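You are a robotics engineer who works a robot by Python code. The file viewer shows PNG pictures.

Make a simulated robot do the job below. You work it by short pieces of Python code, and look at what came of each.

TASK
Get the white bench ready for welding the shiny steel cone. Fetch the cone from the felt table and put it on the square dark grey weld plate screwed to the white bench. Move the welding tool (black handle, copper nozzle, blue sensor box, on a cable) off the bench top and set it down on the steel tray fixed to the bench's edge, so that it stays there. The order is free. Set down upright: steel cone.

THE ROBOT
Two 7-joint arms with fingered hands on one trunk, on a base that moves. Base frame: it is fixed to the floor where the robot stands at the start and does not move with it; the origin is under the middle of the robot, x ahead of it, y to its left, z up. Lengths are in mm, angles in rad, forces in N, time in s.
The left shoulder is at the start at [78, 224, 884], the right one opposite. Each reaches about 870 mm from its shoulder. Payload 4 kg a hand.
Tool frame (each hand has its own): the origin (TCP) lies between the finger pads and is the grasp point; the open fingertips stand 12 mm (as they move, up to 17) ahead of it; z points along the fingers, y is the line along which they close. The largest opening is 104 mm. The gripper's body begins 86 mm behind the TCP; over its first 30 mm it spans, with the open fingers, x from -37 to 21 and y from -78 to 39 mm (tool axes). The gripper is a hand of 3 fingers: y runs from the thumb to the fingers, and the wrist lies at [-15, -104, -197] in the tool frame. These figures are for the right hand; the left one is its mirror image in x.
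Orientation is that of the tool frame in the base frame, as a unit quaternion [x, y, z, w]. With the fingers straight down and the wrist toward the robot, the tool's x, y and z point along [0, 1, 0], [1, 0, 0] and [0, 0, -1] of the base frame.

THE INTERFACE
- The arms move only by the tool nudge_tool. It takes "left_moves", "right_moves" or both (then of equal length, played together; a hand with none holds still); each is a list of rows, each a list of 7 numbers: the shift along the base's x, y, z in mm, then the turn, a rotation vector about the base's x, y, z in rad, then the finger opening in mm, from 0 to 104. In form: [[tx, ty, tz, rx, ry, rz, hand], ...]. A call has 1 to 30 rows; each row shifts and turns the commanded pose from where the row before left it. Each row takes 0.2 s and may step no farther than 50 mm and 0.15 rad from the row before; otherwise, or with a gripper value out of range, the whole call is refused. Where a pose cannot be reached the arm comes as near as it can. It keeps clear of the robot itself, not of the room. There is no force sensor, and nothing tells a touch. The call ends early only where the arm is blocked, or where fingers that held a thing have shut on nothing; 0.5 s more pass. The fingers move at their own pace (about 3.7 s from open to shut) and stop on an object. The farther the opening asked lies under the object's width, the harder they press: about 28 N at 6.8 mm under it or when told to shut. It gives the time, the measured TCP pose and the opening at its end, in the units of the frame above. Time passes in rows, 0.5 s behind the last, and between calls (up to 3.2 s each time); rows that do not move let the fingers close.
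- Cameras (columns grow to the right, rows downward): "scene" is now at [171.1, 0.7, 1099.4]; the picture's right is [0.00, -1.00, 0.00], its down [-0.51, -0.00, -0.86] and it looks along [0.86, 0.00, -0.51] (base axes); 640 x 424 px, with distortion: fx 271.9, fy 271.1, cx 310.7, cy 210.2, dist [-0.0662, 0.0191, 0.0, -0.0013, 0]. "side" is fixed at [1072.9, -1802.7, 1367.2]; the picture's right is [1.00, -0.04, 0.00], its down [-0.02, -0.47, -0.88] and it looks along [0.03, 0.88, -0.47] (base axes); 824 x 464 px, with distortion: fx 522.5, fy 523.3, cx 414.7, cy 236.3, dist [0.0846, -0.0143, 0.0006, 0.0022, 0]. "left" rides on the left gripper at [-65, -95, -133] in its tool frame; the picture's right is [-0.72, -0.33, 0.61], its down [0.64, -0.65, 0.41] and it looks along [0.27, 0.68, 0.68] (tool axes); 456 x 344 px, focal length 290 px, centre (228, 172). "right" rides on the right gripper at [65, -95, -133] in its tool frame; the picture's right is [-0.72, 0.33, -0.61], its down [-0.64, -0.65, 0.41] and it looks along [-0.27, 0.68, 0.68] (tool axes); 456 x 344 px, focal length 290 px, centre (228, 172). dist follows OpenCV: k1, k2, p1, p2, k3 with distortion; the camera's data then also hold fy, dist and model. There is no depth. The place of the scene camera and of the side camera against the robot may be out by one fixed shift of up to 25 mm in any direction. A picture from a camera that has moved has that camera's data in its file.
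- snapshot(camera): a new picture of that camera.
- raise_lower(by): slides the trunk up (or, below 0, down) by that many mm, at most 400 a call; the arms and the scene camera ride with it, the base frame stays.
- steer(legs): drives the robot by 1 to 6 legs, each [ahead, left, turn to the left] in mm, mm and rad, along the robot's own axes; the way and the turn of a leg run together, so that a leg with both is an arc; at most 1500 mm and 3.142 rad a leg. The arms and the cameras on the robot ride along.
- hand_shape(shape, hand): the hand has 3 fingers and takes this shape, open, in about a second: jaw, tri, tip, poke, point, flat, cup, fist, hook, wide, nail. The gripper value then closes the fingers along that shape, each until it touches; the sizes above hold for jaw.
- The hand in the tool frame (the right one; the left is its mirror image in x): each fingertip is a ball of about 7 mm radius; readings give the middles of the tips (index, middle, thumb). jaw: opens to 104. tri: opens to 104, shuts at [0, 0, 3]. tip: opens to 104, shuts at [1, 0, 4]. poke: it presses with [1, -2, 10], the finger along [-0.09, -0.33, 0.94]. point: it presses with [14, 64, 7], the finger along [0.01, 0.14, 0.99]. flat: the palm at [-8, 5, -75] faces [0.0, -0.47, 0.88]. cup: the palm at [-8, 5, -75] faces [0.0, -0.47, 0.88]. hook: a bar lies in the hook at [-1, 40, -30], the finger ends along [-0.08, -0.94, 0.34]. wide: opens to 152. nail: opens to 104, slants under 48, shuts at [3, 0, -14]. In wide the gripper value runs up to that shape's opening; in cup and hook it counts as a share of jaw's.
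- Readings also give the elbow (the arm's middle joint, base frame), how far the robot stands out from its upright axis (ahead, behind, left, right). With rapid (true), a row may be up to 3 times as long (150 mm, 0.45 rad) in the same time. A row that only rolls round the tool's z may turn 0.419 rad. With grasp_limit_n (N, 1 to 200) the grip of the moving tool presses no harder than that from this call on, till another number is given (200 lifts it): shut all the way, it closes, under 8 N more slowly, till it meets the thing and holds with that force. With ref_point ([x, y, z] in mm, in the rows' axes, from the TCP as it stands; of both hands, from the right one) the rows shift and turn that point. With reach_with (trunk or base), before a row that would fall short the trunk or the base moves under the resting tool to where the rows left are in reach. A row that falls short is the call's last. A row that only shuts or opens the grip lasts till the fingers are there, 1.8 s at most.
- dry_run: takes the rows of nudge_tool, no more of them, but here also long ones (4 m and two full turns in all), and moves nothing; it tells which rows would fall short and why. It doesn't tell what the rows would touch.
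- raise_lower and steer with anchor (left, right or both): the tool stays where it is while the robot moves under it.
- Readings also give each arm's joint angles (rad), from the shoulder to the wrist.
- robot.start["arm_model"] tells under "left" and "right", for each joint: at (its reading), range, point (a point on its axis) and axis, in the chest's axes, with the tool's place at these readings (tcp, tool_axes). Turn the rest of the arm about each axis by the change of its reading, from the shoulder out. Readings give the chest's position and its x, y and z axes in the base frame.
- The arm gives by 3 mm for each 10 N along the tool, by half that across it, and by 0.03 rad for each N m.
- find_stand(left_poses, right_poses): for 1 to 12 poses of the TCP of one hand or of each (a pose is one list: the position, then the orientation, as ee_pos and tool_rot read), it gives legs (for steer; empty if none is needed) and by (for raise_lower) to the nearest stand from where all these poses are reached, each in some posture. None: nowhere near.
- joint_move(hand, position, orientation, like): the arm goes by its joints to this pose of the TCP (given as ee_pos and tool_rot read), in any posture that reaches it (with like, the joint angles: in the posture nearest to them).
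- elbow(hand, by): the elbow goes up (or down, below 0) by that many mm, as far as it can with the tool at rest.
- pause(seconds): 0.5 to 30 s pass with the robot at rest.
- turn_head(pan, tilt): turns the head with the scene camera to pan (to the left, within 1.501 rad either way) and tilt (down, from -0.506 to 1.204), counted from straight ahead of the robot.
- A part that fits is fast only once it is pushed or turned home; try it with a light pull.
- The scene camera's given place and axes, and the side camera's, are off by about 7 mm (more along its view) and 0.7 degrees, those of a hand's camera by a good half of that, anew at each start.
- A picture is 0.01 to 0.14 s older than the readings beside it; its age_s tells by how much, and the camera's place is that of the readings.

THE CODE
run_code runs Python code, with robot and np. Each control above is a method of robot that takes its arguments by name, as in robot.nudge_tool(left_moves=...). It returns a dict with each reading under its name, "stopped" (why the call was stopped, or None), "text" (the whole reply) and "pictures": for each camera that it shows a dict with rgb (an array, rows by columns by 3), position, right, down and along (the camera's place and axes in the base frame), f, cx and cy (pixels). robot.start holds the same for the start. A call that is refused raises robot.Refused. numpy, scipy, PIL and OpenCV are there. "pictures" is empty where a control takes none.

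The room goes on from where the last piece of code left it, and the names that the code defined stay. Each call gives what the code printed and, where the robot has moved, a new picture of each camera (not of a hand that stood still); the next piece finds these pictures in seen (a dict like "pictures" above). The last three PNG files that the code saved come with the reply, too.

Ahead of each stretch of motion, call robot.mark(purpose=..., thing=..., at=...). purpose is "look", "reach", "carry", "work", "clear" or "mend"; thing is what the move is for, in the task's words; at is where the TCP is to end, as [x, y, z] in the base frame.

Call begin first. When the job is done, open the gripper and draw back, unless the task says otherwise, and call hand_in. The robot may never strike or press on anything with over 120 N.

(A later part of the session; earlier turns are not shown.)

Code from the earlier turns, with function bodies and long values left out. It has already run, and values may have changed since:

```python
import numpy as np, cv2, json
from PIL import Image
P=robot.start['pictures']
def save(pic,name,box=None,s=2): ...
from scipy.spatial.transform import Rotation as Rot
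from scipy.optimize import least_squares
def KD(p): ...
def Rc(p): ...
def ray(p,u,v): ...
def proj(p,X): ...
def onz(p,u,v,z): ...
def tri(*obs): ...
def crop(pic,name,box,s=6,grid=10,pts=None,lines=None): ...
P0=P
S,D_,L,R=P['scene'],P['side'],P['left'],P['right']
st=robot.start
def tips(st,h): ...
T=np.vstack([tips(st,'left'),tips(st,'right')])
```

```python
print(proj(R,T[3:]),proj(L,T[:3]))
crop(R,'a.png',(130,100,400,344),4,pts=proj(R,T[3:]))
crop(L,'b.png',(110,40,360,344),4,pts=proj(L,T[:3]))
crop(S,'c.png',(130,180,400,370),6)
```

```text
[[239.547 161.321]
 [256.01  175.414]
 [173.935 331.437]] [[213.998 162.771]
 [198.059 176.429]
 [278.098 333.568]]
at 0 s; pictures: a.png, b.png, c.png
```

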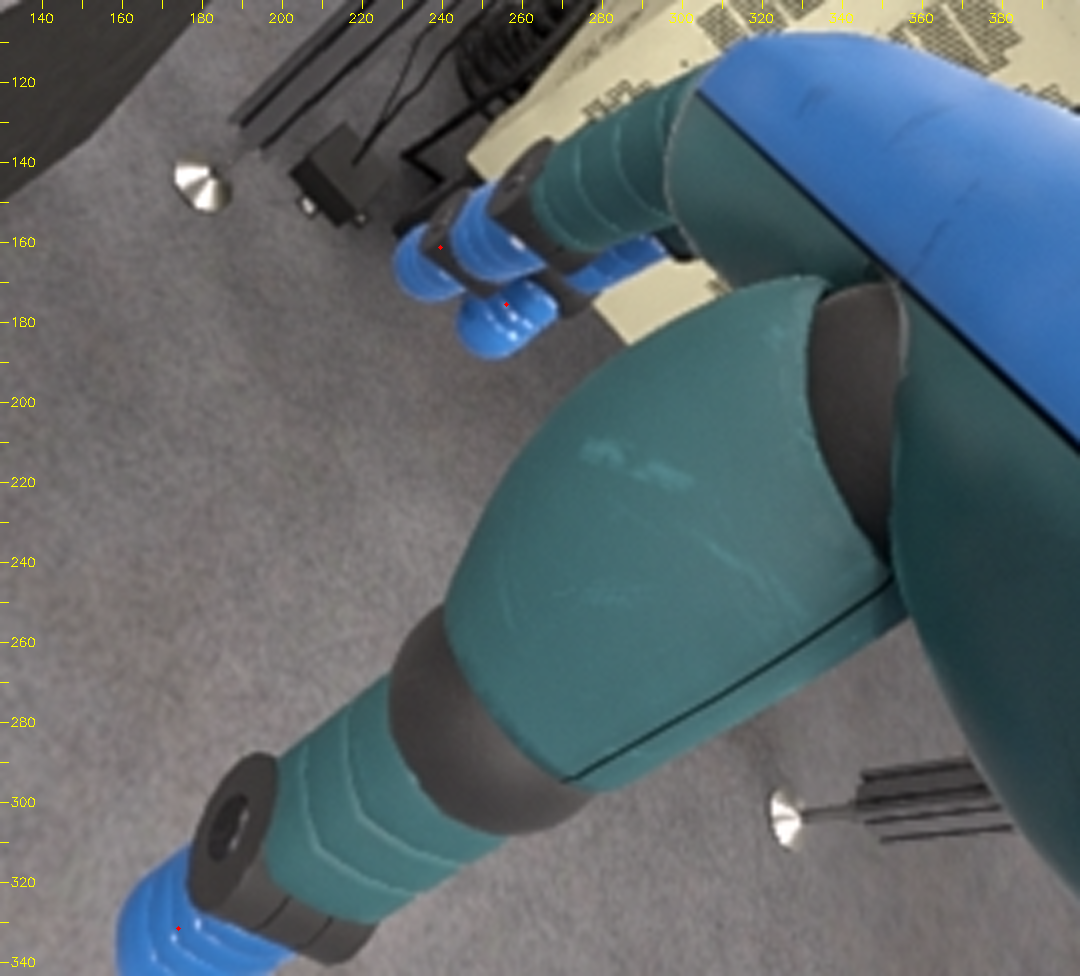

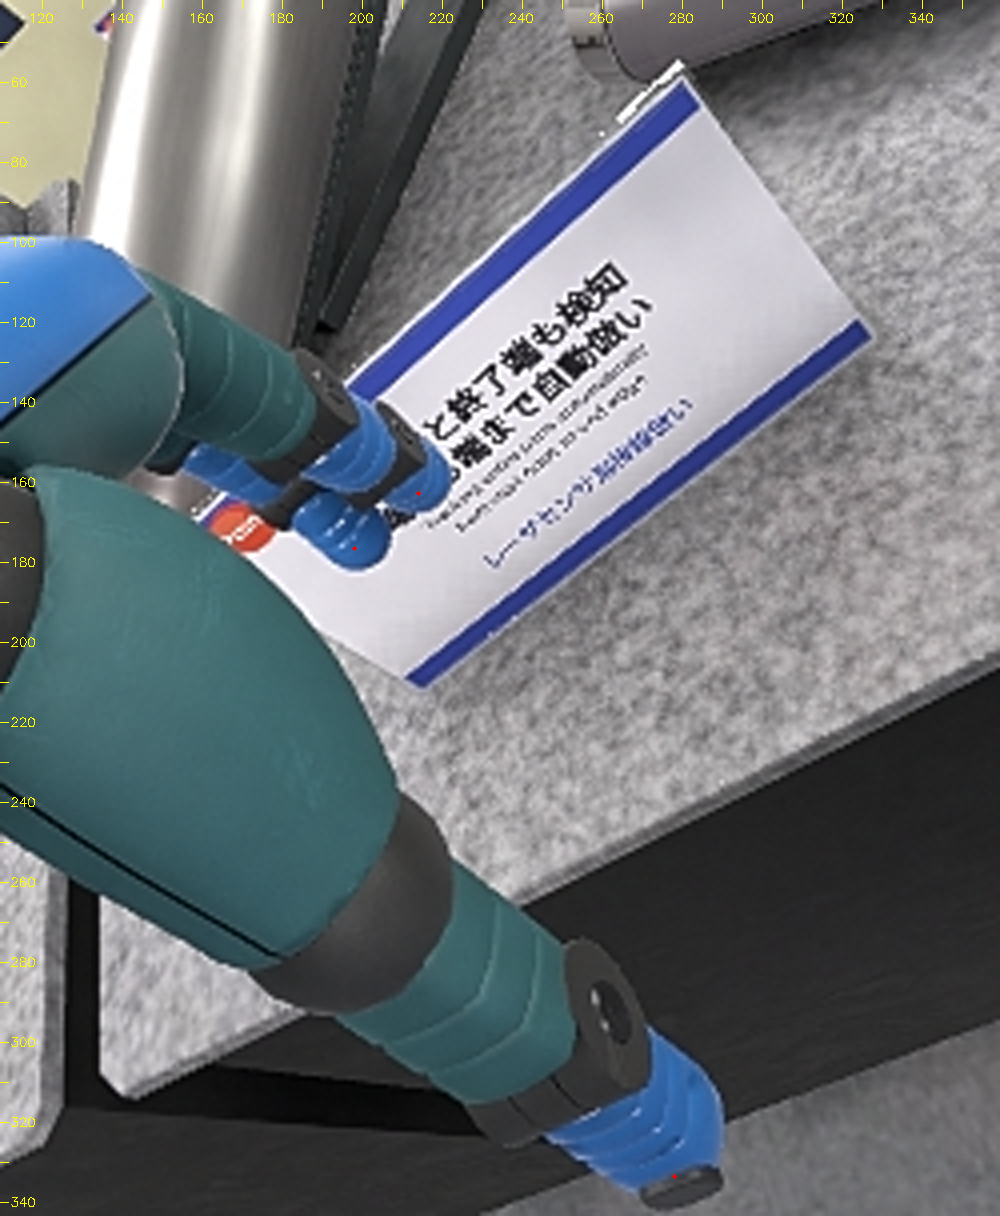

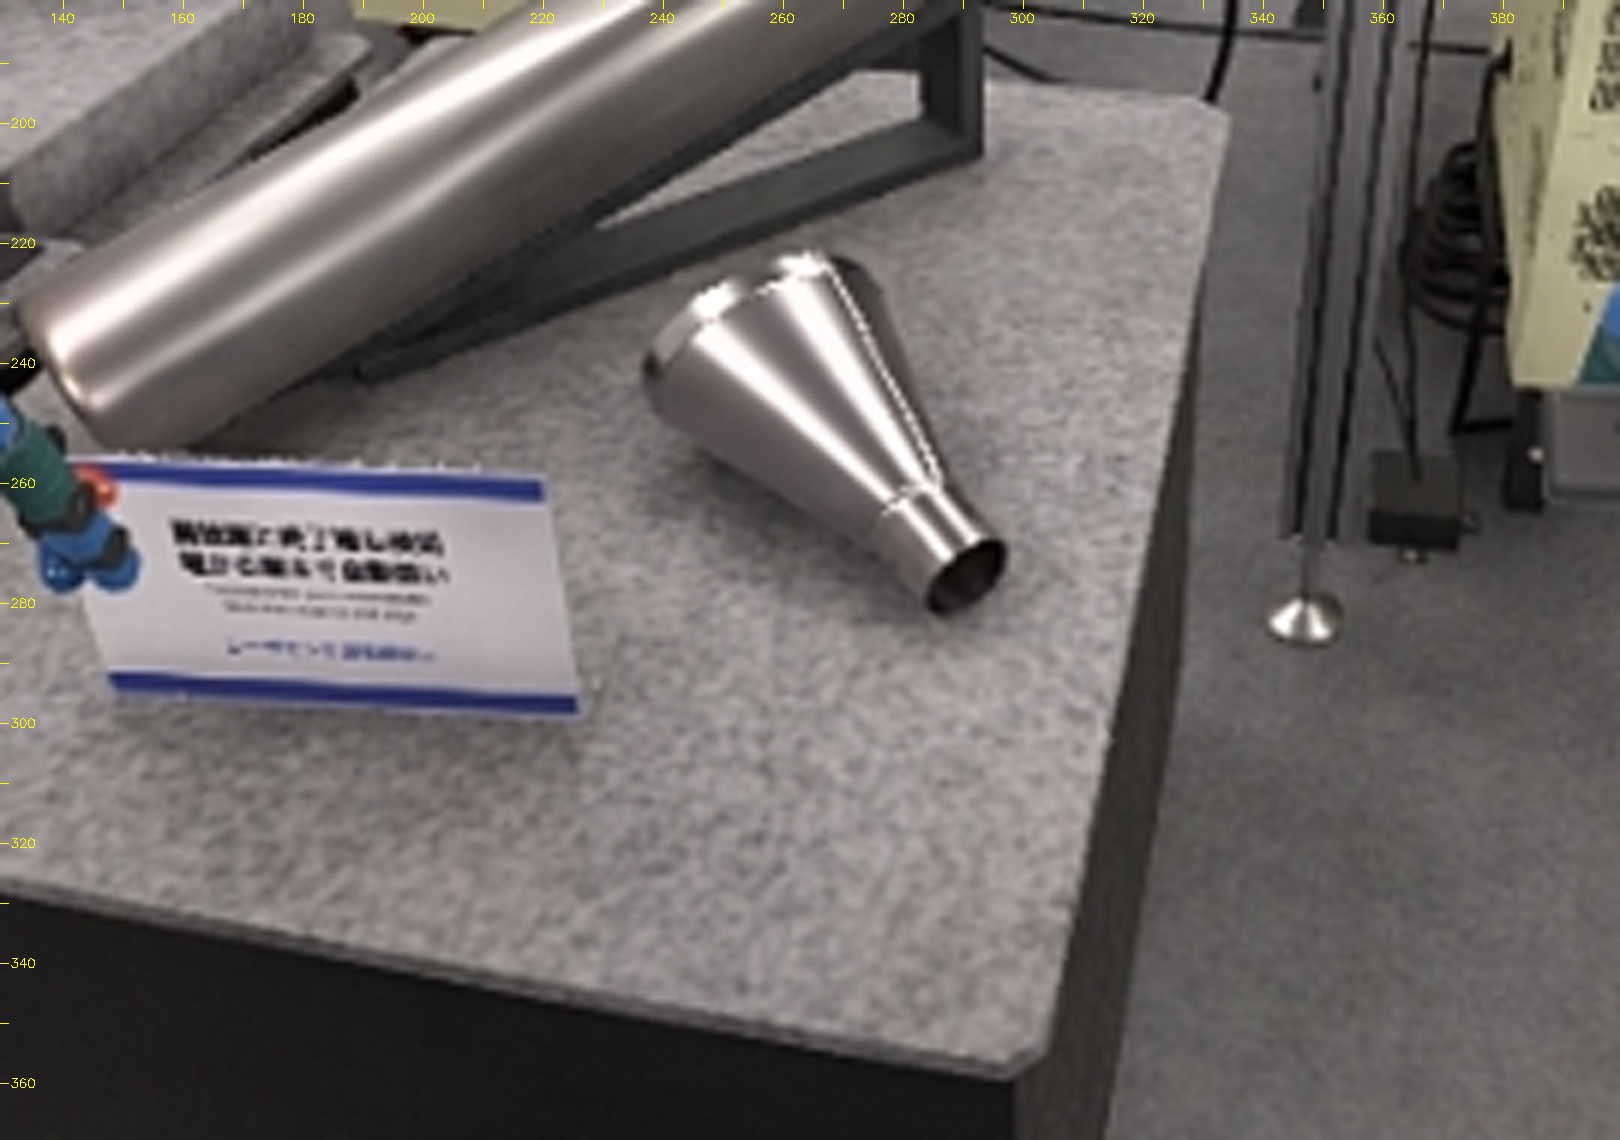

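```python
CAMS=['scene','side','left','right']
cal=np.zeros(27)
def corr(p,name,c=None):
    c=cal if c is None else c
    i=3+6*CAMS.index(name); q=dict(p); M=Rc(p)
    U,_,Vt=np.linalg.svd(M); M=U@Vt
    q['position']=np.array(p['position'],float)+M@c[i:i+3]+(c[:3] if name in('scene','side') else 0)
    M2=M@Rot.from_rotvec(c[i+3:i+6]).as_matrix()
    q['right'],q['down'],q['along']=M2.T
    return q
OBS=[] # (ptname,cam,pic,u,v,sig)
KNOWN={}
def ob(n,cam,pic,u,v,s=0.7): OBS.append((n,cam,pic,u,v,s))
def o0(n,**kw):
    for c,x in kw.items(): ob(n,c,P0[c],*x)
o0('mouth',scene=(290.5,275.5),right=(79,60.3),left=(395.7,7,2),side=(297.7,194))
o0('sTR',scene=(220,259.3),left=(279.7,59.3))
o0('sBR',scene=(225.8,298.3),left=(327.5,123.5))
o0('sBL',scene=(148.3,294.2),left=(215,211))
o0('foot',scene=(347,283),right=(180,146.5))
o0('tFR1',scene=(334.3,198.8),right=(242.7,38.7))
o0('tFR2',scene=(330,195.7,1.2),right=(239.5,28,1.2))
o0('plateN',scene=(546,128.5),side=(458,252))
o0('trayFL',scene=(581,168,1.2),side=(324,257.5))
o0('benchL',scene=(356.5,125,1.2),side=(446,142.5,1.2))
o0('lamp',scene=(521.5,96.5),side=(644,233))
o0('tNR',scene=(301,356,2),side=(242,203.5,1.5))
for i,n in enumerate(['Li','Lm','Lt','Ri','Rm','Rt']): KNOWN[n]=(T[i],np.ones(3)*1.2)
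KNOWN['foot']=(np.array([1200,-200,4.]),np.array([1e4,1e4,4]))
o0('Li',scene=(148.5,274),side=(263.7,134.5),left=(214.5,160.5,1.5))
o0('Lm',scene=(139.7,274.3),left=(198.5,174,1.5))
o0('Lt',scene=(104.8,329.5,1.2),side=(234.6,134.3),left=(277.5,327,3))
o0('Ri',right=(236.5,166.5,1.5))
o0('Rm',side=(232.6,166),right=(252.5,180.5,1.5))
o0('Rt',scene=(417.3,314,1.2),side=(195.3,164.7),right=(172,338,4))
def solve():
    global cal,PT
    names=sorted(set(o[0] for o in OBS))
    X0=[]
    for n in names:
        oo=[o for o in OBS if o[0]==n]
        if n in KNOWN and KNOWN[n][1].max()<100: X0.append(KNOWN[n][0])
        else: X0.append(tri(*[(corr(o[2],o[1]),o[3],o[4]) for o in oo])[0])
    sig=np.array([14]*3+[4,4,6,.008,.008,.008]*2+[2.5,2.5,3.5,.005,.005,.005]*2)
    def f(x):
        c=x[:27]*sig;X=x[27:].reshape(-1,3);r=[x[:27]]
        for n,cam,pic,u,v,s in OBS:
            r.append((proj(corr(pic,cam,c),X[names.index(n)])[0]-[u,v])/s)
        for n,(k,s) in KNOWN.items():
            if n in names: r.append((X[names.index(n)]-k)/s)
        return np.concatenate(r)
    res=least_squares(f,np.r_[cal/sig,np.ravel(X0)],loss='soft_l1',f_scale=2)
    cal=res.x[:27]*sig;PT=dict(zip(names,res.x[27:].reshape(-1,3)))
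    print('shift',cal[:3]);
    for i,n in enumerate(CAMS): print(n,cal[3+6*i:6+6*i],np.degrees(cal[6+6*i:9+6*i]))
    for j,o in enumerate(OBS):
        e=res.fun[27+2*j:29+2*j]
        if np.abs(e).max()>1.5: print('  res',o[0],o[1],e*o[5])
solve()
for k,v in PT.items(): print(k,v)
```

```text
shift [ 7.071  3.456 11.482]
scene [0.455 0.132 0.089] [ 0.193  0.067 -0.046]
side [ 0.565 -1.253  0.455] [ 0.217 -0.293  0.204]
left [-0.471  1.127 -2.43 ] [-0.156  0.18  -0.024]
right [ 1.361 -2.835 -1.975] [0.19  0.167 0.196]
Li [540.015 303.66  756.527]
Lm [541.318 320.908 755.501]
Lt [422.035 310.326 757.639]
Ri [ 544.388 -141.527  792.881]
Rm [ 545.423 -158.608  792.467]
Rt [ 426.26  -147.382  794.727]
benchL [1236.83  -172.494  865.075]
foot [1256.826 -199.318    3.919]
lamp [1506.787 -989.994  952.684]
mouth [699.718  55.875 600.52 ]
plateN [1195.6   -903.09   874.121]
sBL [638.061 405.496 596.085]
sBR [636.236 211.753 586.4  ]
sTR [651.611 210.718 699.491]
tFR1 [1148.648  -91.617  588.286]
tFR2 [1120.313  -69.459  614.607]
tNR [494.3    22.892 578.217]
trayFL [ 918.908 -822.182  822.177]
at 0 s; pictures: none, as the robot has not moved
```

```python
C0={k:corr(P0[k],k) for k in CAMS}
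def axis(yaw,el): return np.array([np.cos(yaw)*np.cos(el),np.sin(yaw)*np.cos(el),np.sin(el)])
def circ(c,a,r,n=72):
    a=a/np.linalg.norm(a);u=np.cross(a,[0,0,1.] if abs(a[2])<.9 else [1.,0,0]);u/=np.linalg.norm(u);v=np.cross(a,u)
    t=np.linspace(0,2*np.pi,n+1)
    return c+r*(np.outer(np.cos(t),u)+np.outer(np.sin(t),v))
def rings(m,a,dims):
    r0,l0,l1,r1,l2=dims
    return [circ(m,a,r0),circ(m+a*l0,a,r0),circ(m+a*l1,a,r1),circ(m+a*l2,a,r1)]
def dpoly(poly,pt):
    A=poly[:-1];B=poly[1:];d=B-A;t=np.clip(((pt-A)*d).sum(1)/np.maximum((d*d).sum(1),1e-9),0,1)
    return np.linalg.norm(A+d*t[:,None]-pt,axis=1).min()
from scipy.spatial import ConvexHull
def sdh(pts,q):
    h=ConvexHull(pts);return (np.atleast_2d(q)@h.equations[:,:2].T+h.equations[:,2]).max(1)
E={ # (cam, rings in hull): pts
('scene',(0,)):[(284,279.5),(286.5,282.2),(297.4,272),(295,269.3),(288,273),(293.5,278.3)],
('scene',(1,2,3)):[(236.5,242),(239,248.5),(250,256),(262,262),(277,229),(281.5,245),(272,222.7),(255,224.7),(243,232)],
('scene',(1,)):[(277,264.5),(281,262),(285,260.5)],
('scene',(2,)):[(242,239),(250,231.8),(258,227.6)],
('side',(0,)):[(294.7,190),(296,188.2),(300.7,197),(299.7,199.5)],
('side',(1,2,3)):[(347.5,184),(345.3,175),(340,167.7),(333,165),(318,174.5),(330,193),(342,191)],
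('right',(0,)):[(62,57),(96.4,62.5),(76,50.3),(83,70.3)],
('right',(0,1)):[(62,38),(98,42)],
('right',(1,)):[(70,24.7),(80,25),(90,28.5)],
('right',(1,2,3)):[(51,2),(56,17),(116,4),(106,25)],
('left',(0,)):[(391.7,10),(399.3,3),(394,22.8)],
('left',(0,1)):[(380,26.2)],
('left',(1,)):[(358,10),(358,20)],
('left',(2,)):[(260,30),(262,10),(263,51)],
('left',(1,2,3)):[(250,33),(254.5,3),(253.5,53),(262,60.3),(300,50.3),(340,35.5)],
}
def fc(x):
    m=x[:3];a=axis(*x[3:5]);rg=rings(m,a,x[5:10]);r=[]
    for (c,idx),pts in E.items():
        r.append(sdh(proj(C0[c],np.vstack([rg[i] for i in idx])),np.array(pts)))
    return np.concatenate(r)
res=least_squares(fc,[700,56,600,0.6,0.17,20,40,170,52,185],diff_step=1e-4)
print(res.x,np.abs(res.fun).max(),res.fun.std())
cm=res.x[:3];ca=axis(*res.x[3:5]);dims=res.x[5:]
rg=rings(cm,ca,dims)
print([r[:,2].min() for r in rg],np.degrees(res.x[3:5]),cm+ca*dims[4])
crop(S,'a.png',(220,205,320,295),8,lines=[proj(C0['scene'],r) for r in rg])
crop(D_,'b.png',(280,150,370,215),8,lines=[proj(C0['side'],r) for r in rg])
crop(L,'c.png',(236,0,416,90),5,lines=[proj(C0['left'],r) for r in rg])
```

```text
[700.294  55.385 600.331   0.66    0.124  21.625  39.708 165.445  58.392 183.585] 3.7051564369452876 1.2567973068286997
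[np.float64(578.8729820898966), np.float64(583.7973272832571), np.float64(562.9074258115465), np.float64(565.1569769134379)] [37.827  7.124] [844.182 167.106 623.098]
at 0 s; pictures: a.png, b.png, c.png
```

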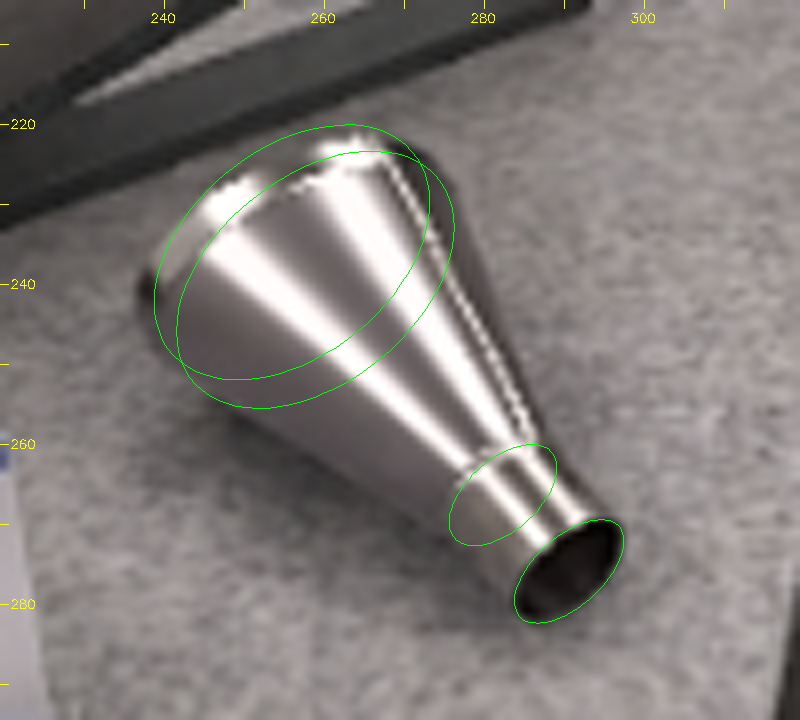

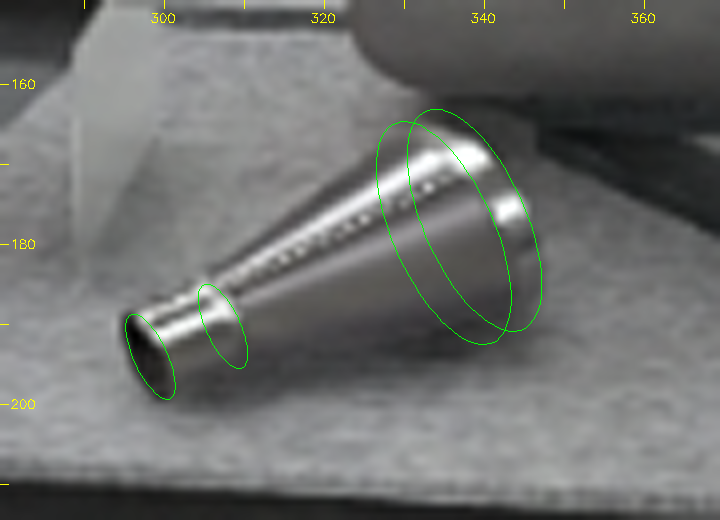

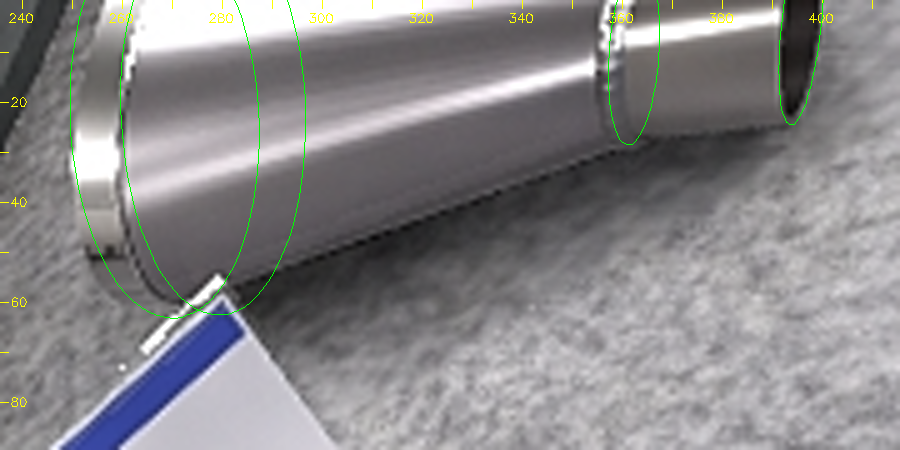

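```python
def frame(yaw,el,roll=0):
    a=axis(yaw,el);u=np.array([-np.sin(yaw),np.cos(yaw),0]);v=np.cross(a,u)
    return np.stack([a,u,v],1)@Rot.from_rotvec([roll,0,0]).as_matrix()
def rings2(m,F,d):
    r0,l0,l1,l2,rh,rv,e=d;t=np.linspace(0,2*np.pi,73);o=np.ones(73)
    f=lambda l,a,b,e:m+np.stack([l*o,a*np.cos(t),e+b*np.sin(t)],1)@F.T
    return [f(0,r0,r0,0),f(l0,r0,r0,0),f(l1,rh,rv,e),f(l2,rh,rv,e)]
for es in (0.01,30):
    def fc(x):
        rg=rings2(x[:3],frame(*x[3:6]),x[6:]);r=[[x[12]/es,x[5]/0.05]]
        for (c,idx),pts in E.items():
            r.append(sdh(proj(C0[c],np.vstack([rg[i] for i in idx])),np.array(pts)))
        return np.concatenate(r)
    res=least_squares(fc,[700,56,600,0.6,0.17,0.0,20,40,170,185,62,45,0.0],x_scale=[1,1,1,.01,.01,.01]+[1]*7)
    print(res.x,np.abs(res.fun).max(),res.fun.std())
    rg=rings2(res.x[:3],frame(*res.x[3:6]),res.x[6:])
    print([r[:,2].min() for r in rg],np.degrees(res.x[3:6]))
    if es<1: cx=res.x.copy()
rg=rings2(cx[:3],frame(*cx[3:6]),cx[6:])
crop(S,'a.png',(220,205,320,295),8,lines=[proj(C0['scene'],r) for r in rg])
crop(D_,'b.png',(280,150,370,215),8,lines=[proj(C0['side'],r) for r in rg])
crop(L,'c.png',(236,0,416,90),5,lines=[proj(C0['left'],r) for r in rg])
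```

```text
[699.997  55.338 600.801   0.665   0.14    0.028  21.723  39.479 166.39  184.121  63.389  47.555  -0.   ] 1.6311409454028762 0.58248771970838
[np.float64(579.2981289954661), np.float64(584.7880031988909), np.float64(576.864268738572), np.float64(579.3298504772263)] [38.09   7.993  1.607]
[699.923  55.517 600.591   0.661   0.166   0.021  21.915  39.256 167.239 184.684  63.034  48.595  -4.998] 1.3713928843517351 0.5688017409752317
[np.float64(578.9824150142607), np.float64(585.4706378722641), np.float64(575.387683741994), np.float64(578.2709634751675)] [37.901  9.514  1.207]
at 0 s; pictures: a.png, b.png, c.png
```

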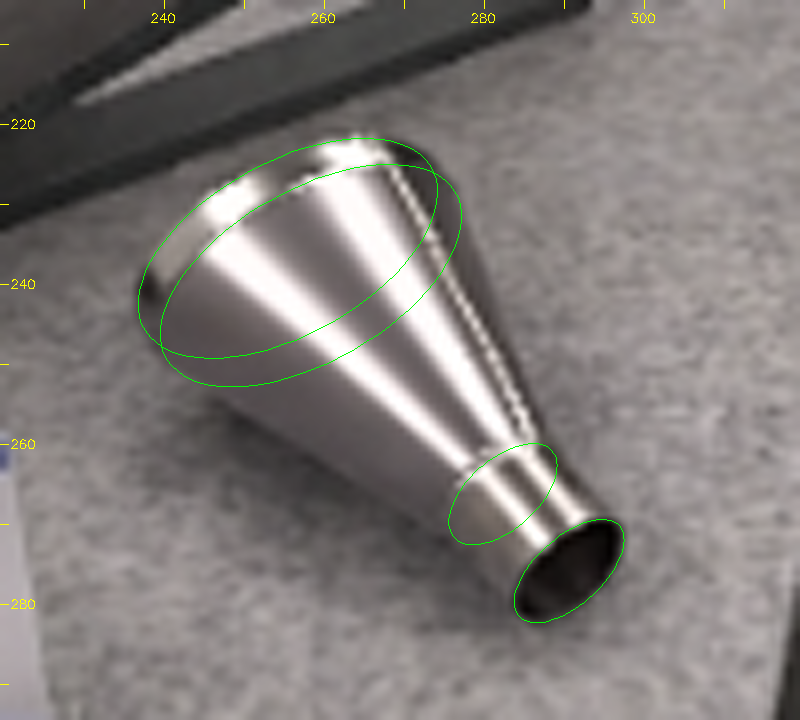

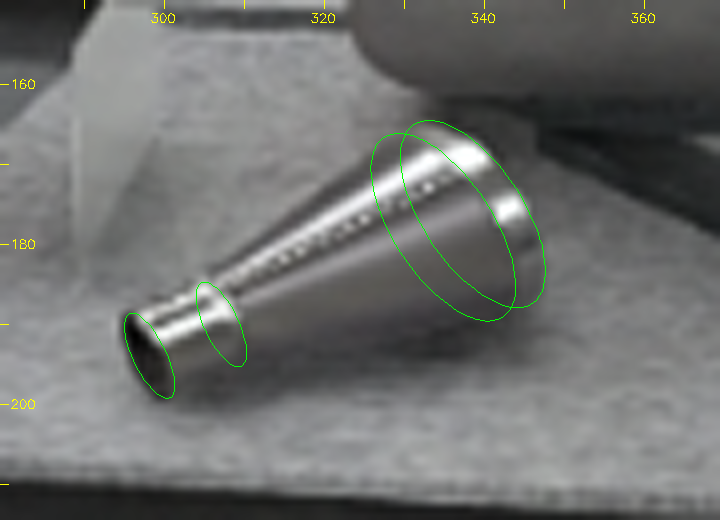

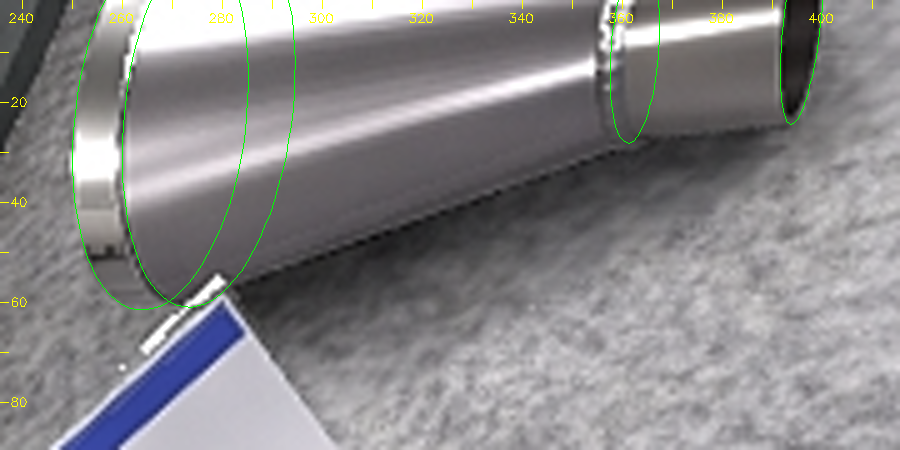

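```python
def topview(pc,z,xr,yr,name,s=1.5,pts=None,lines=None):
    # picture: up = +x, left = +y
    xs=np.arange(xr[1],xr[0],-1/s);ys=np.arange(yr[1],yr[0],-1/s)
    Y,X=np.meshgrid(ys,xs);G=np.stack([X,Y,np.full_like(X,z)],-1).reshape(-1,3)
    Xc=(G-pc['position'])@Rc(pc);K,D=KD(pc)
    x=Xc[:,0]/Xc[:,2];y=Xc[:,1]/Xc[:,2];r2=x*x+y*y;k=1+D[0]*r2+D[1]*r2*r2
    u=K[0,0]*(x*k+2*D[2]*x*y+D[3]*(r2+2*x*x))+K[0,2];v=K[1,1]*(y*k+D[2]*(r2+2*y*y)+2*D[3]*x*y)+K[1,2]
    u[(Xc[:,2]<=0)|(r2>3.2)]=-99
    im=cv2.remap(np.asarray(pc['rgb']).astype('uint8'),u.reshape(X.shape).astype('f4'),v.reshape(X.shape).astype('f4'),cv2.INTER_CUBIC)
    f=lambda x,y:(int((yr[1]-y)*s),int((xr[1]-x)*s))
    for x in range(int(np.ceil(xr[0]/100))*100,xr[1],100):
        for y in range(int(np.ceil(yr[0]/100))*100,yr[1],100): cv2.drawMarker(im,f(x,y),(255,0,255),0,8)
        cv2.putText(im,str(x),(2,f(x,0)[1]+4),0,.45,(255,0,255),1)
    for y in range(int(np.ceil(yr[0]/100))*100,yr[1],100): cv2.putText(im,str(y),(f(0,y)[0]-22,12),0,.45,(255,0,255),1)
    for p in (pts if pts is not None else []): cv2.circle(im,f(p[0],p[1]),3,(255,0,0),-1)
    for Ln in (lines or []):
        for i in range(len(Ln)-1): cv2.line(im,f(*Ln[i][:2]),f(*Ln[i+1][:2]),(0,200,0),1)
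    Image.fromarray(im).save(name)
Dc=C0['side'];Sc=C0['scene']
topview(Dc,864,(700,1700),(-1400,-100),'a.png',1.2)
for n,(u,v,z) in dict(benchR=(384.5,389,864),benchL=(446,142.5,864),pl1=(458,252,874),pl2=(546.5,257,874),pl3=(539,215,874),pl4=(463,211,874),t1=(324,257.5,822),t2=(225.5,426,822),t3=(374,443,822)).items(): print(n,onz(Dc,u,v,z))
crop(D_,'b.png',(210,240,440,464),5)
crop(D_,'c.png',(400,90,720,300),5)
```

```text
benchR [ 1055.929 -1258.87    864.   ]
benchL [1237.111 -169.368  864.   ]
pl1 [1195.364 -903.548  874.   ]
pl2 [1362.531 -930.418  874.   ]
pl3 [1394.462 -743.252  874.   ]
pl4 [1227.686 -713.421  874.   ]
t1 [ 918.764 -822.123  822.   ]
t2 [  840.921 -1271.695   822.   ]
t3 [ 1041.802 -1310.37    822.   ]
at 0 s; pictures: a.png, b.png, c.png
```

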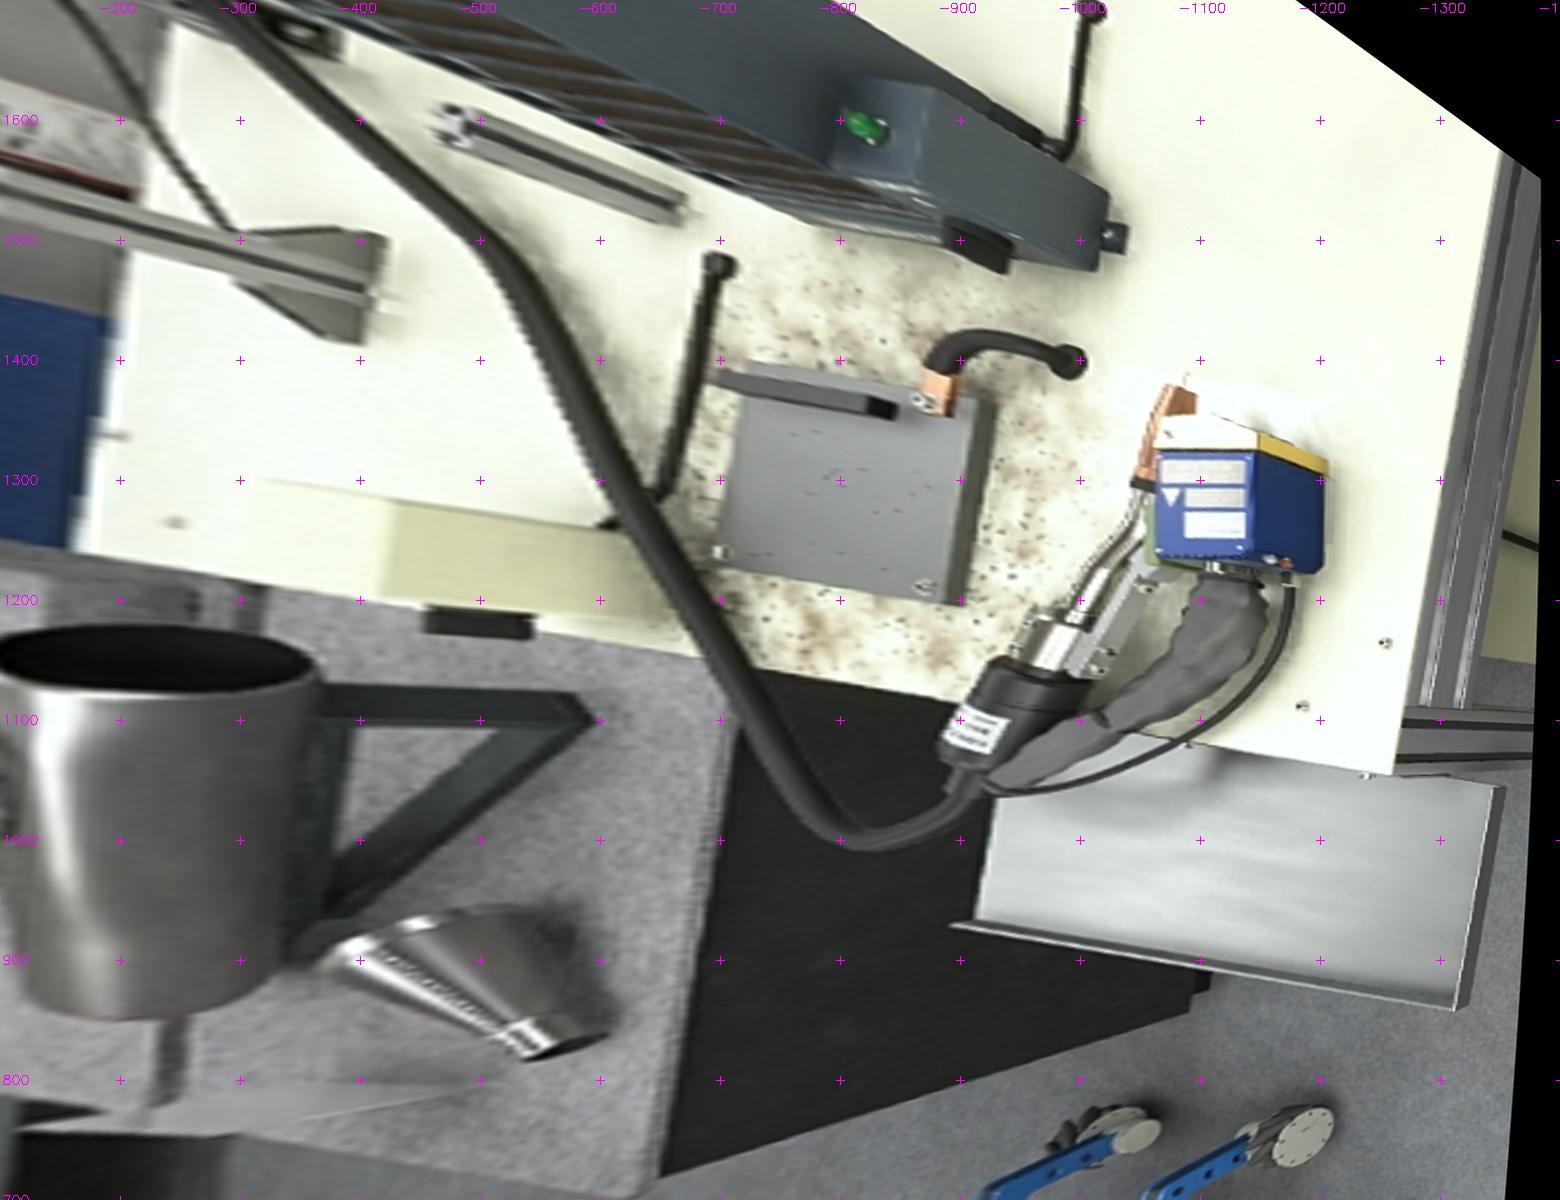

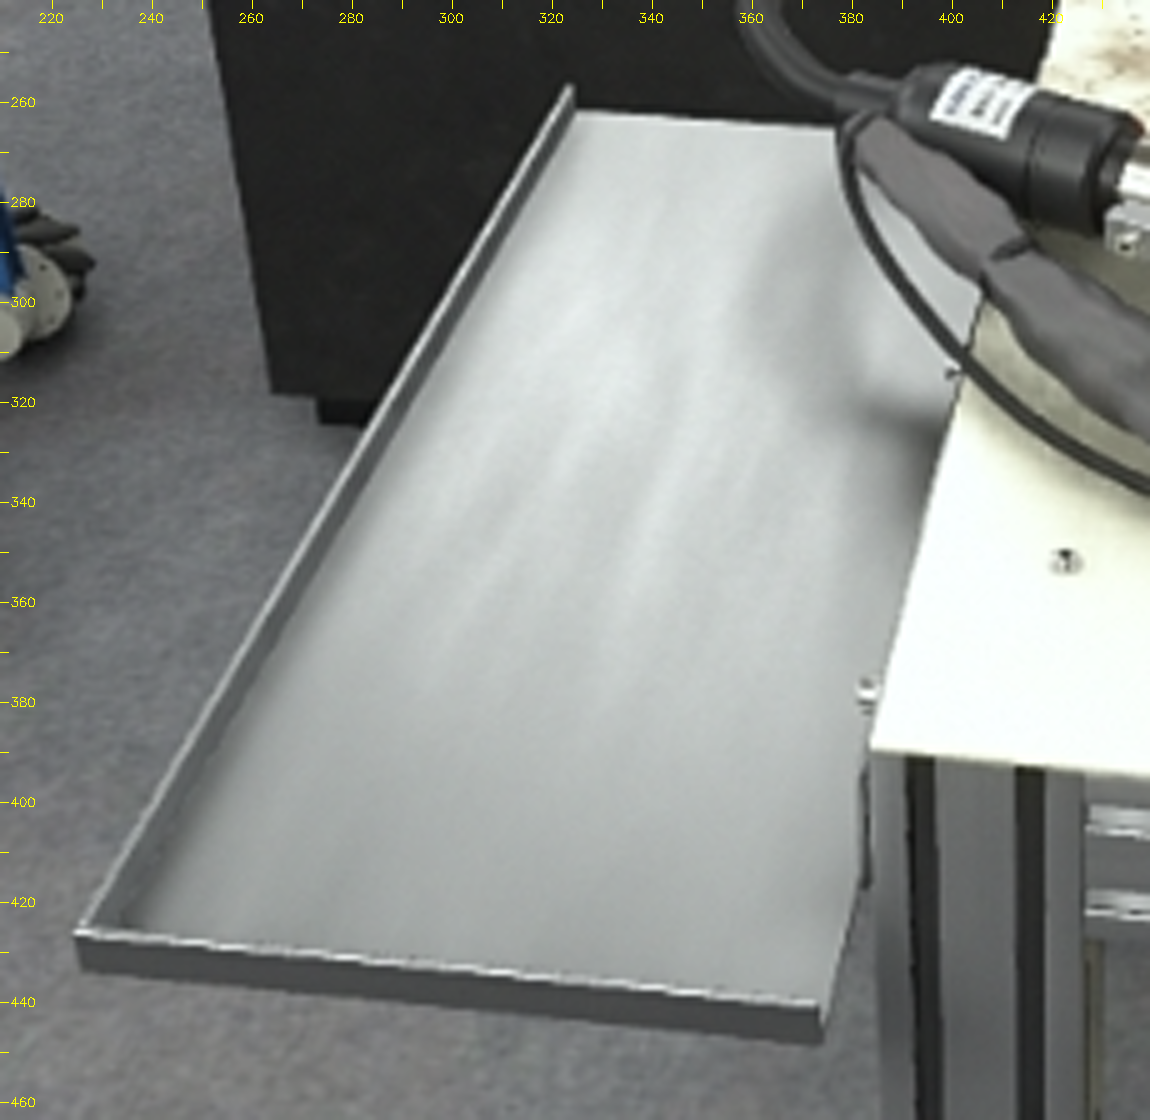

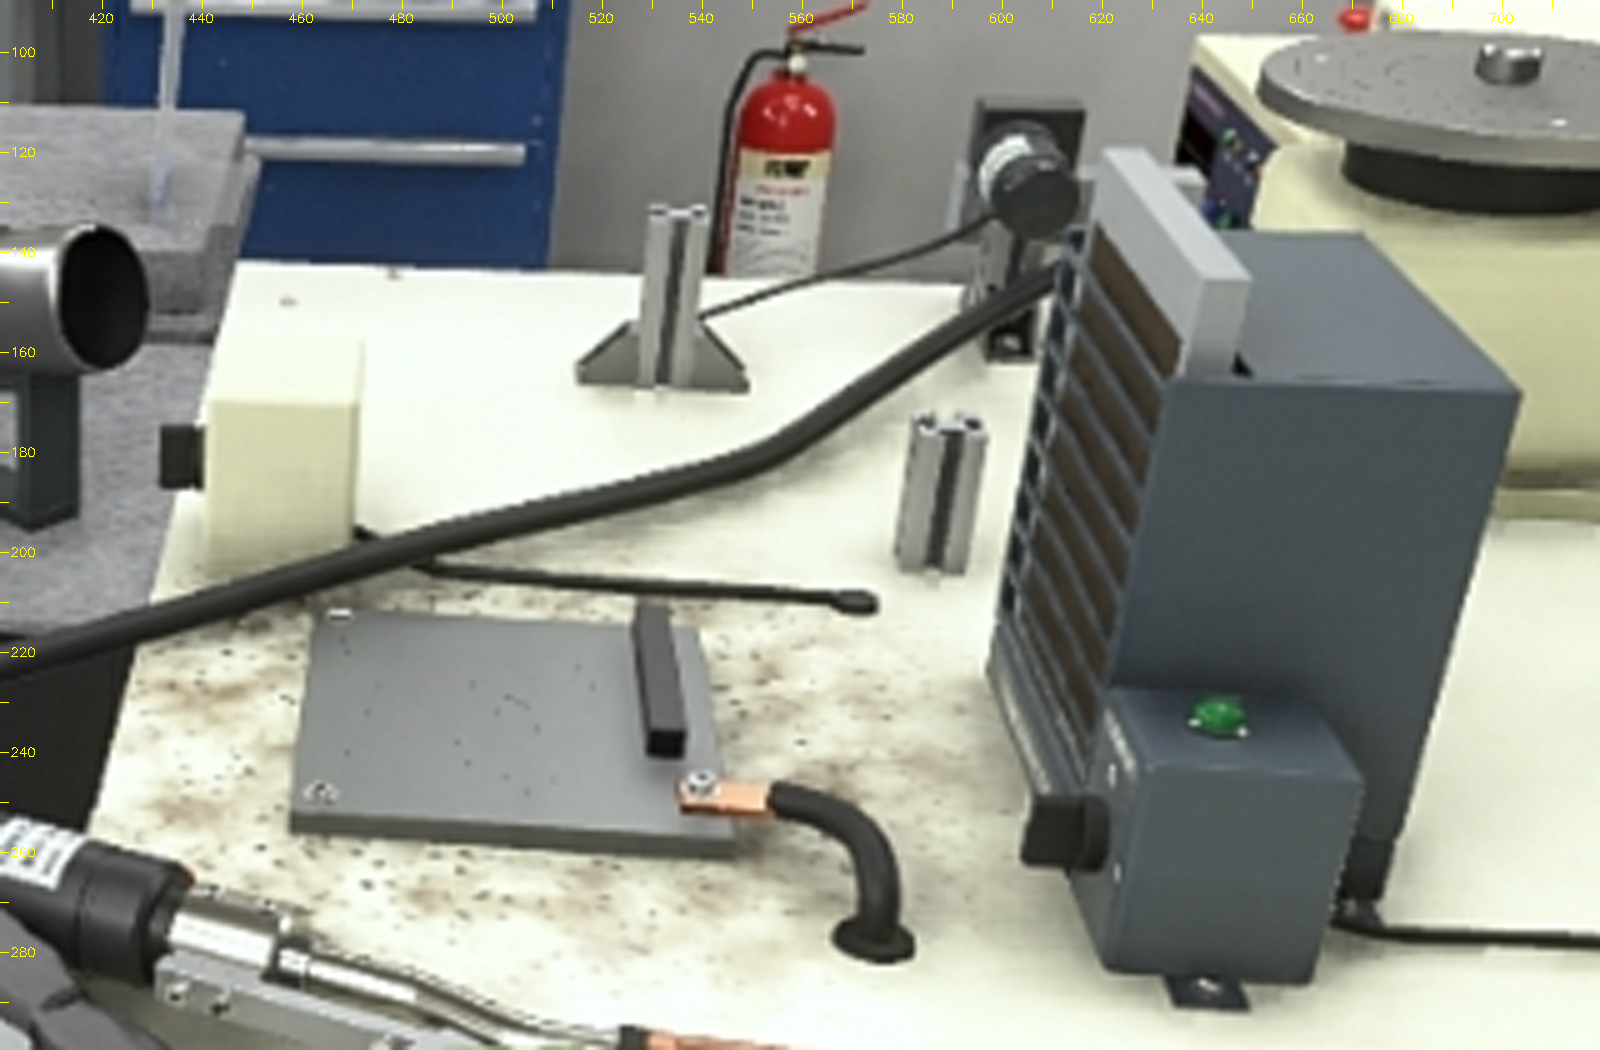

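```python
st=robot.start
def pose(h,s=None):
    s=s or st; return np.array(s[h+'_ee_pos'],float),Rot.from_quat(s[h+'_tool_rot'])
def Ryz(y,z):
    z=np.array(z,float);z/=np.linalg.norm(z);y=np.array(y,float);y-=z*(y@z);y/=np.linalg.norm(y)
    return Rot.from_matrix(np.stack([np.cross(y,z),y,z],1))
def rows_from(p0,R0,seq):
    out=[]
    for p,Rr,g in seq:
        out.append([*map(float,np.array(p)-p0),*map(float,(Rr*R0.inv()).as_rotvec()),float(g)]);p0,R0=np.array(p,float),Rr
    return out
AM=robot.start['arm_model']
def fk(h,q):
    m=AM[h];Rm=np.eye(3);t=np.zeros(3);pts=[]
    for i in range(7):
        p=np.array(m['point'][i]);a=np.array(m['axis'][i]);Ri=Rot.from_rotvec(a/np.linalg.norm(a)*(q[i]-m['at'][i])).as_matrix()
        pts.append(Rm@p+t);t=t+Rm@(p-Ri@p);Rm=Rm@Ri
    return Rm@np.array(m['tcp'])+t,Rm@np.array(m['tool_axes']).T,np.array(pts)
def ik(h,p,Rr,chest,head,q0,w=3):
    Z=Rot.from_euler('z',head).as_matrix();pl=Z.T@(np.array(p)-chest);Rl=Z.T@Rr.as_matrix()
    lo,hi=np.array(AM[h]['range']).T;mid=(lo+hi)/2
    def f(q):
        a,b,_=fk(h,q);return np.r_[a-pl,300*Rot.from_matrix(b@Rl.T).as_rotvec(),w*(q-q0),2*((q-mid)/(hi-lo)*2)**3]
    r=least_squares(f,np.clip(q0,lo+1e-3,hi-1e-3),bounds=(lo,hi))
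    return r.x,np.linalg.norm(r.fun[:6]),fk(h,r.x)[2]@Z.T+chest
cyaw=np.radians(38.0);cel=np.radians(8.6);cm=np.array([700,55.4,600.7]);ca=axis(cyaw,cel);cu=np.array([-np.sin(cyaw),np.cos(cyaw),0])
chest=np.array(st['chest position'])
for th in (35,45,55):
    Rg=Ryz(-cu,axis(cyaw,-np.radians(th)));pg=cm+ca*20
    q,e,pts=ik('left',pg,Rg,chest,0,np.array(st['left_joint angles']))
    print(th,q,round(e,1),'elbow',pts[3],'wrist',pts[5])
    p0,R0=pose('left')
    for yaw in (60,90,120):
        seq=[(pg-Rg.apply([0,0,70]),Rg,80),(pg,Rg,80)];qq=q
        for s in np.linspace(0,1,7)[1:]:
            Rr=Rot.from_euler('z',np.radians(yaw)*s*s)*Rot.from_rotvec(cu*(np.pi/2+cel)*s)*Rg
            pp=pg+[-60*s*s,20*s,260*np.sin(s*np.pi/2)];seq.append((pp,Rr,0));qq,e,pts=ik('left',pp,Rr,chest,0,qq)
        print('  ',yaw,qq,round(e,1),robot.dry_run(left_moves=rows_from(p0,R0,seq))['text'][:300])
print('stand corner',tri((Sc,293.5,205.5),(Dc,406,195.5)),onz(Sc,293.5,205.5,578),onz(Sc,190,243,578))
print('pipe end',tri((Sc,302,154),(Dc,420.5,149)))
```

```text
35 [ 0.831  0.462 -0.875  1.541  0.006 -1.068 -0.07 ] 0.1 elbow [334.936 309.439 704.999] wrist [530.79   55.727 729.322]
   60 [ 0.937  0.593 -0.169  1.745  0.92  -1.477  1.11 ] 0.0 every row is in reach
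left fingertips at the last pose, as now bent (base frame): [[712.0, 89.0, 866.0], [712.0, 100.0, 854.0], [596.0, 77.0, 863.0]]
   90 [ 0.968  0.5   -0.29   1.914  0.416 -1.746  1.61 ] 0.0 every row is in reach
left fingertips at the last pose, as now bent (base frame): [[704.0, 118.0, 866.0], [697.0, 127.0, 854.0], [609.0, 50.0, 863.0]]
   120 [ 0.989  0.009 -0.175  1.808 -0.464 -2.007  1.543] 0.1 every row is in reach
left fingertips at the last pose, as now bent (base frame): [[682.0, 138.0, 866.0], [671.0, 144.0, 854.0], [633.0, 32.0, 863.0]]
45 [ 0.842  0.458 -0.784  1.514  0.216 -1.078 -0.148] 0.1 elbow [338.363 308.531 709.293] wrist [549.793  70.576 753.955]
   60 [ 0.843  0.555 -0.095  1.775  0.954 -1.364  1.126] 0.0 every row is in reach
left fingertips at the last pose, as now bent (base frame): [[712.0, 89.0, 867.0], [712.0, 99.0, 853.0], [596.0, 77.0, 863.0]]
   90 [ 0.848  0.452 -0.223  1.993  0.347 -1.611  1.639] 0.0 every row is in reach
left fingertips at the last pose, as now bent (base frame): [[704.0, 118.0, 867.0], [699.0, 126.0, 853.0], [609.0, 49.0, 863.0]]
   120 [ 0.982  0.318 -0.429  1.917 -0.143 -1.974  1.973] 0.1 every row is in reach
left fingertips at the last pose, as now bent (base frame): [[681.0, 139.0, 867.0], [673.0, 143.0, 853.0], [634.0, 32.0, 863.0]]
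55 [ 0.855  0.443 -0.69   1.46   0.414 -1.1   -0.229] 0.1 elbow [342.398 304.523 713.151] wrist [571.876  87.835 774.026]
   60 [ 0.754  0.493 -0.023  1.794  0.986 -1.256  1.122] 0.0 every row is in reach
left fingertips at the last pose, as now bent (base frame): [[712.0, 90.0, 868.0], [712.0, 97.0, 853.0], [596.0, 77.0, 864.0]]
   90 [ 0.726  0.357 -0.15   2.049  0.263 -1.46   1.631] 0.1 every row is in reach
left fingertips at the last pose, as now bent (base frame): [[703.0, 118.0, 868.0], [700.0, 124.0, 853.0], [609.0, 49.0, 864.0]]
   120 [ 0.857  0.253 -0.403  1.991 -0.314 -1.817  1.994] 0.1 every row is in reach
left fingertips at the last pose, as now bent (base frame): [[681.0, 139.0, 868.0], [675.0, 142.0, 853.0], [634.0, 32.0, 864.0]]
stand corner (array([1109.823,   70.97 ,  579.693]), [0.1, 0.1]) [1112.966   71.225  578.   ] [867.63  391.365 578.   ]
pipe end (array([1163.948,   36.704,  774.494]), [1.7, 1.7])
at 0 s; pictures: scene, side
```

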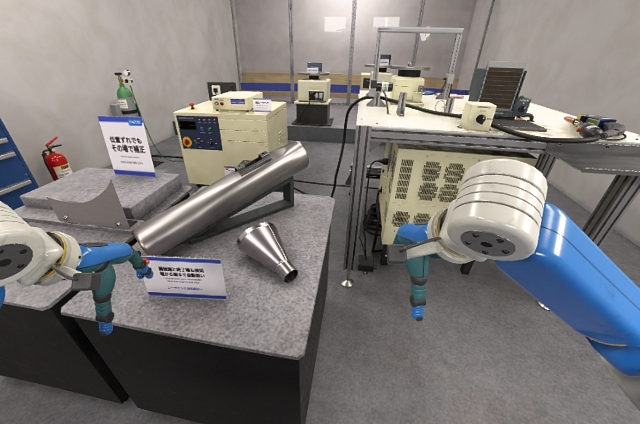

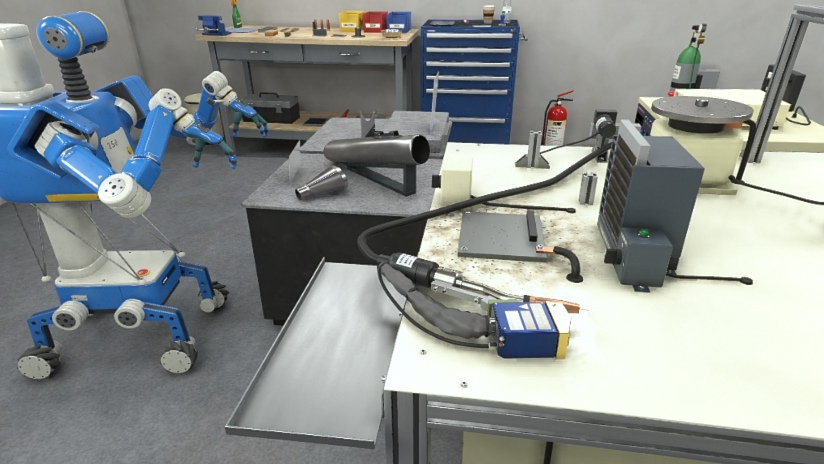

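```python
CMD={h:pose(h) for h in('left','right')};GR={'left':104,'right':104}
def ease(s): return s*s*(3-2*s)
def bez(P,s):
    P=[np.array(p,float) for p in P]
    while len(P)>1: P=[a+(b-a)*s for a,b in zip(P,P[1:])]
    return P[0]
def slerp(A,B,s): return Rot.from_rotvec((B*A.inv()).as_rotvec()*s)*A
def sample(fn,v=38,w=0.12,nmin=2,e=lambda s:0.35*s+0.65*ease(s)):
    for n in range(nmin,200):
        seq=[fn(e(i/n)) for i in range(n+1)];r=np.array(rows_from(seq[0][0],seq[0][1],seq[1:]))
        if np.linalg.norm(r[:,:3],axis=1).max()<=v and np.linalg.norm(r[:,3:6],axis=1).max()<=w: return seq[1:]
def path(h,p,Rr,g=None,via=(),start=None,**k):
    p0,R0=start or CMD[h];g=GR[h] if g is None else g
    return sample(lambda s:(bez([p0,*via,p],s),slerp(R0,Rr,s),g),**k)
def show(r):
    print('stopped',r['stopped'],'t',r.get('t'))
    for k in r:
        if any(x in k for x in('ee_pos','tool_rot','grip_w','joint','elbow','heading','chest pos','fingertips','head pan')): print(' ',k,r[k])
def run(h,seq,**k):
    global st
    for i in range(0,len(seq),30):
        part=seq[i:i+30]
        r=robot.nudge_tool(**{h+'_moves':rows_from(*CMD[h],part)},**k);st={**st,**r}
        CMD[h]=(np.array(part[-1][0]),part[-1][1]);GR[h]=part[-1][2]
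        p,Rr=pose(h);print(h,'rows',len(part),'err',p-CMD[h][0],np.degrees((Rr*CMD[h][1].inv()).as_rotvec()))
        if r['stopped']: print(r['text']);CMD[h]=pose(h);break
    show(r);return r
Rg=Ryz(-cu,axis(cyaw,-np.radians(42)));pg=cm+ca*17+[0,0,3]
pre=pg-Rg.apply([0,0,55])
robot.mark(purpose='reach',thing='steel cone',at=list(map(float,pg)))
r=run('left',path('left',pre,Rg,80,via=[(540,60,760)]))
```

```text
left rows 14 err [-1.937 -0.185  1.656] [-0.145  0.025 -0.103]
stopped None t 4.0
  left_ee_pos [679.1, 40.4, 644.7]
  left_tool_rot [0.864, 0.297, 0.384, -0.131]
  left_grip_width 79.1
  left_fingertips [[-5.8, 46.6, 3.6], [10.8, 47.0, 3.7], [-0.4, -47.8, 2.7]]
  left_joint angles [1.047, 0.592, -1.065, 1.702, 0.272, -1.211, 0.152]
  left_elbow [368.4, 330.0, 773.9]
  right_ee_pos [487.3, -150.2, 794.9]
  right_tool_rot [0.707, 0.707, -0.001, 0.001]
  right_grip_width 103.6
  right_fingertips [[6.1, 58.1, 3.9], [-11.0, 59.1, 4.1], [0.3, -59.8, 1.9]]
  right_joint angles [0.944, 0.857, -0.393, 2.299, 0.965, -2.012, 1.096]
  right_elbow [330.7, -416.0, 803.3]
  left joints allow a turn about the tool's z of [2.269, -2.443]
  robot x, y, heading [-2.0, -0.0, 0.0]
  chest position [1.7, -1.1, 882.7]
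  head pan, tilt [0.002, 0.536]
at 4 s; pictures: scene, left, side
```

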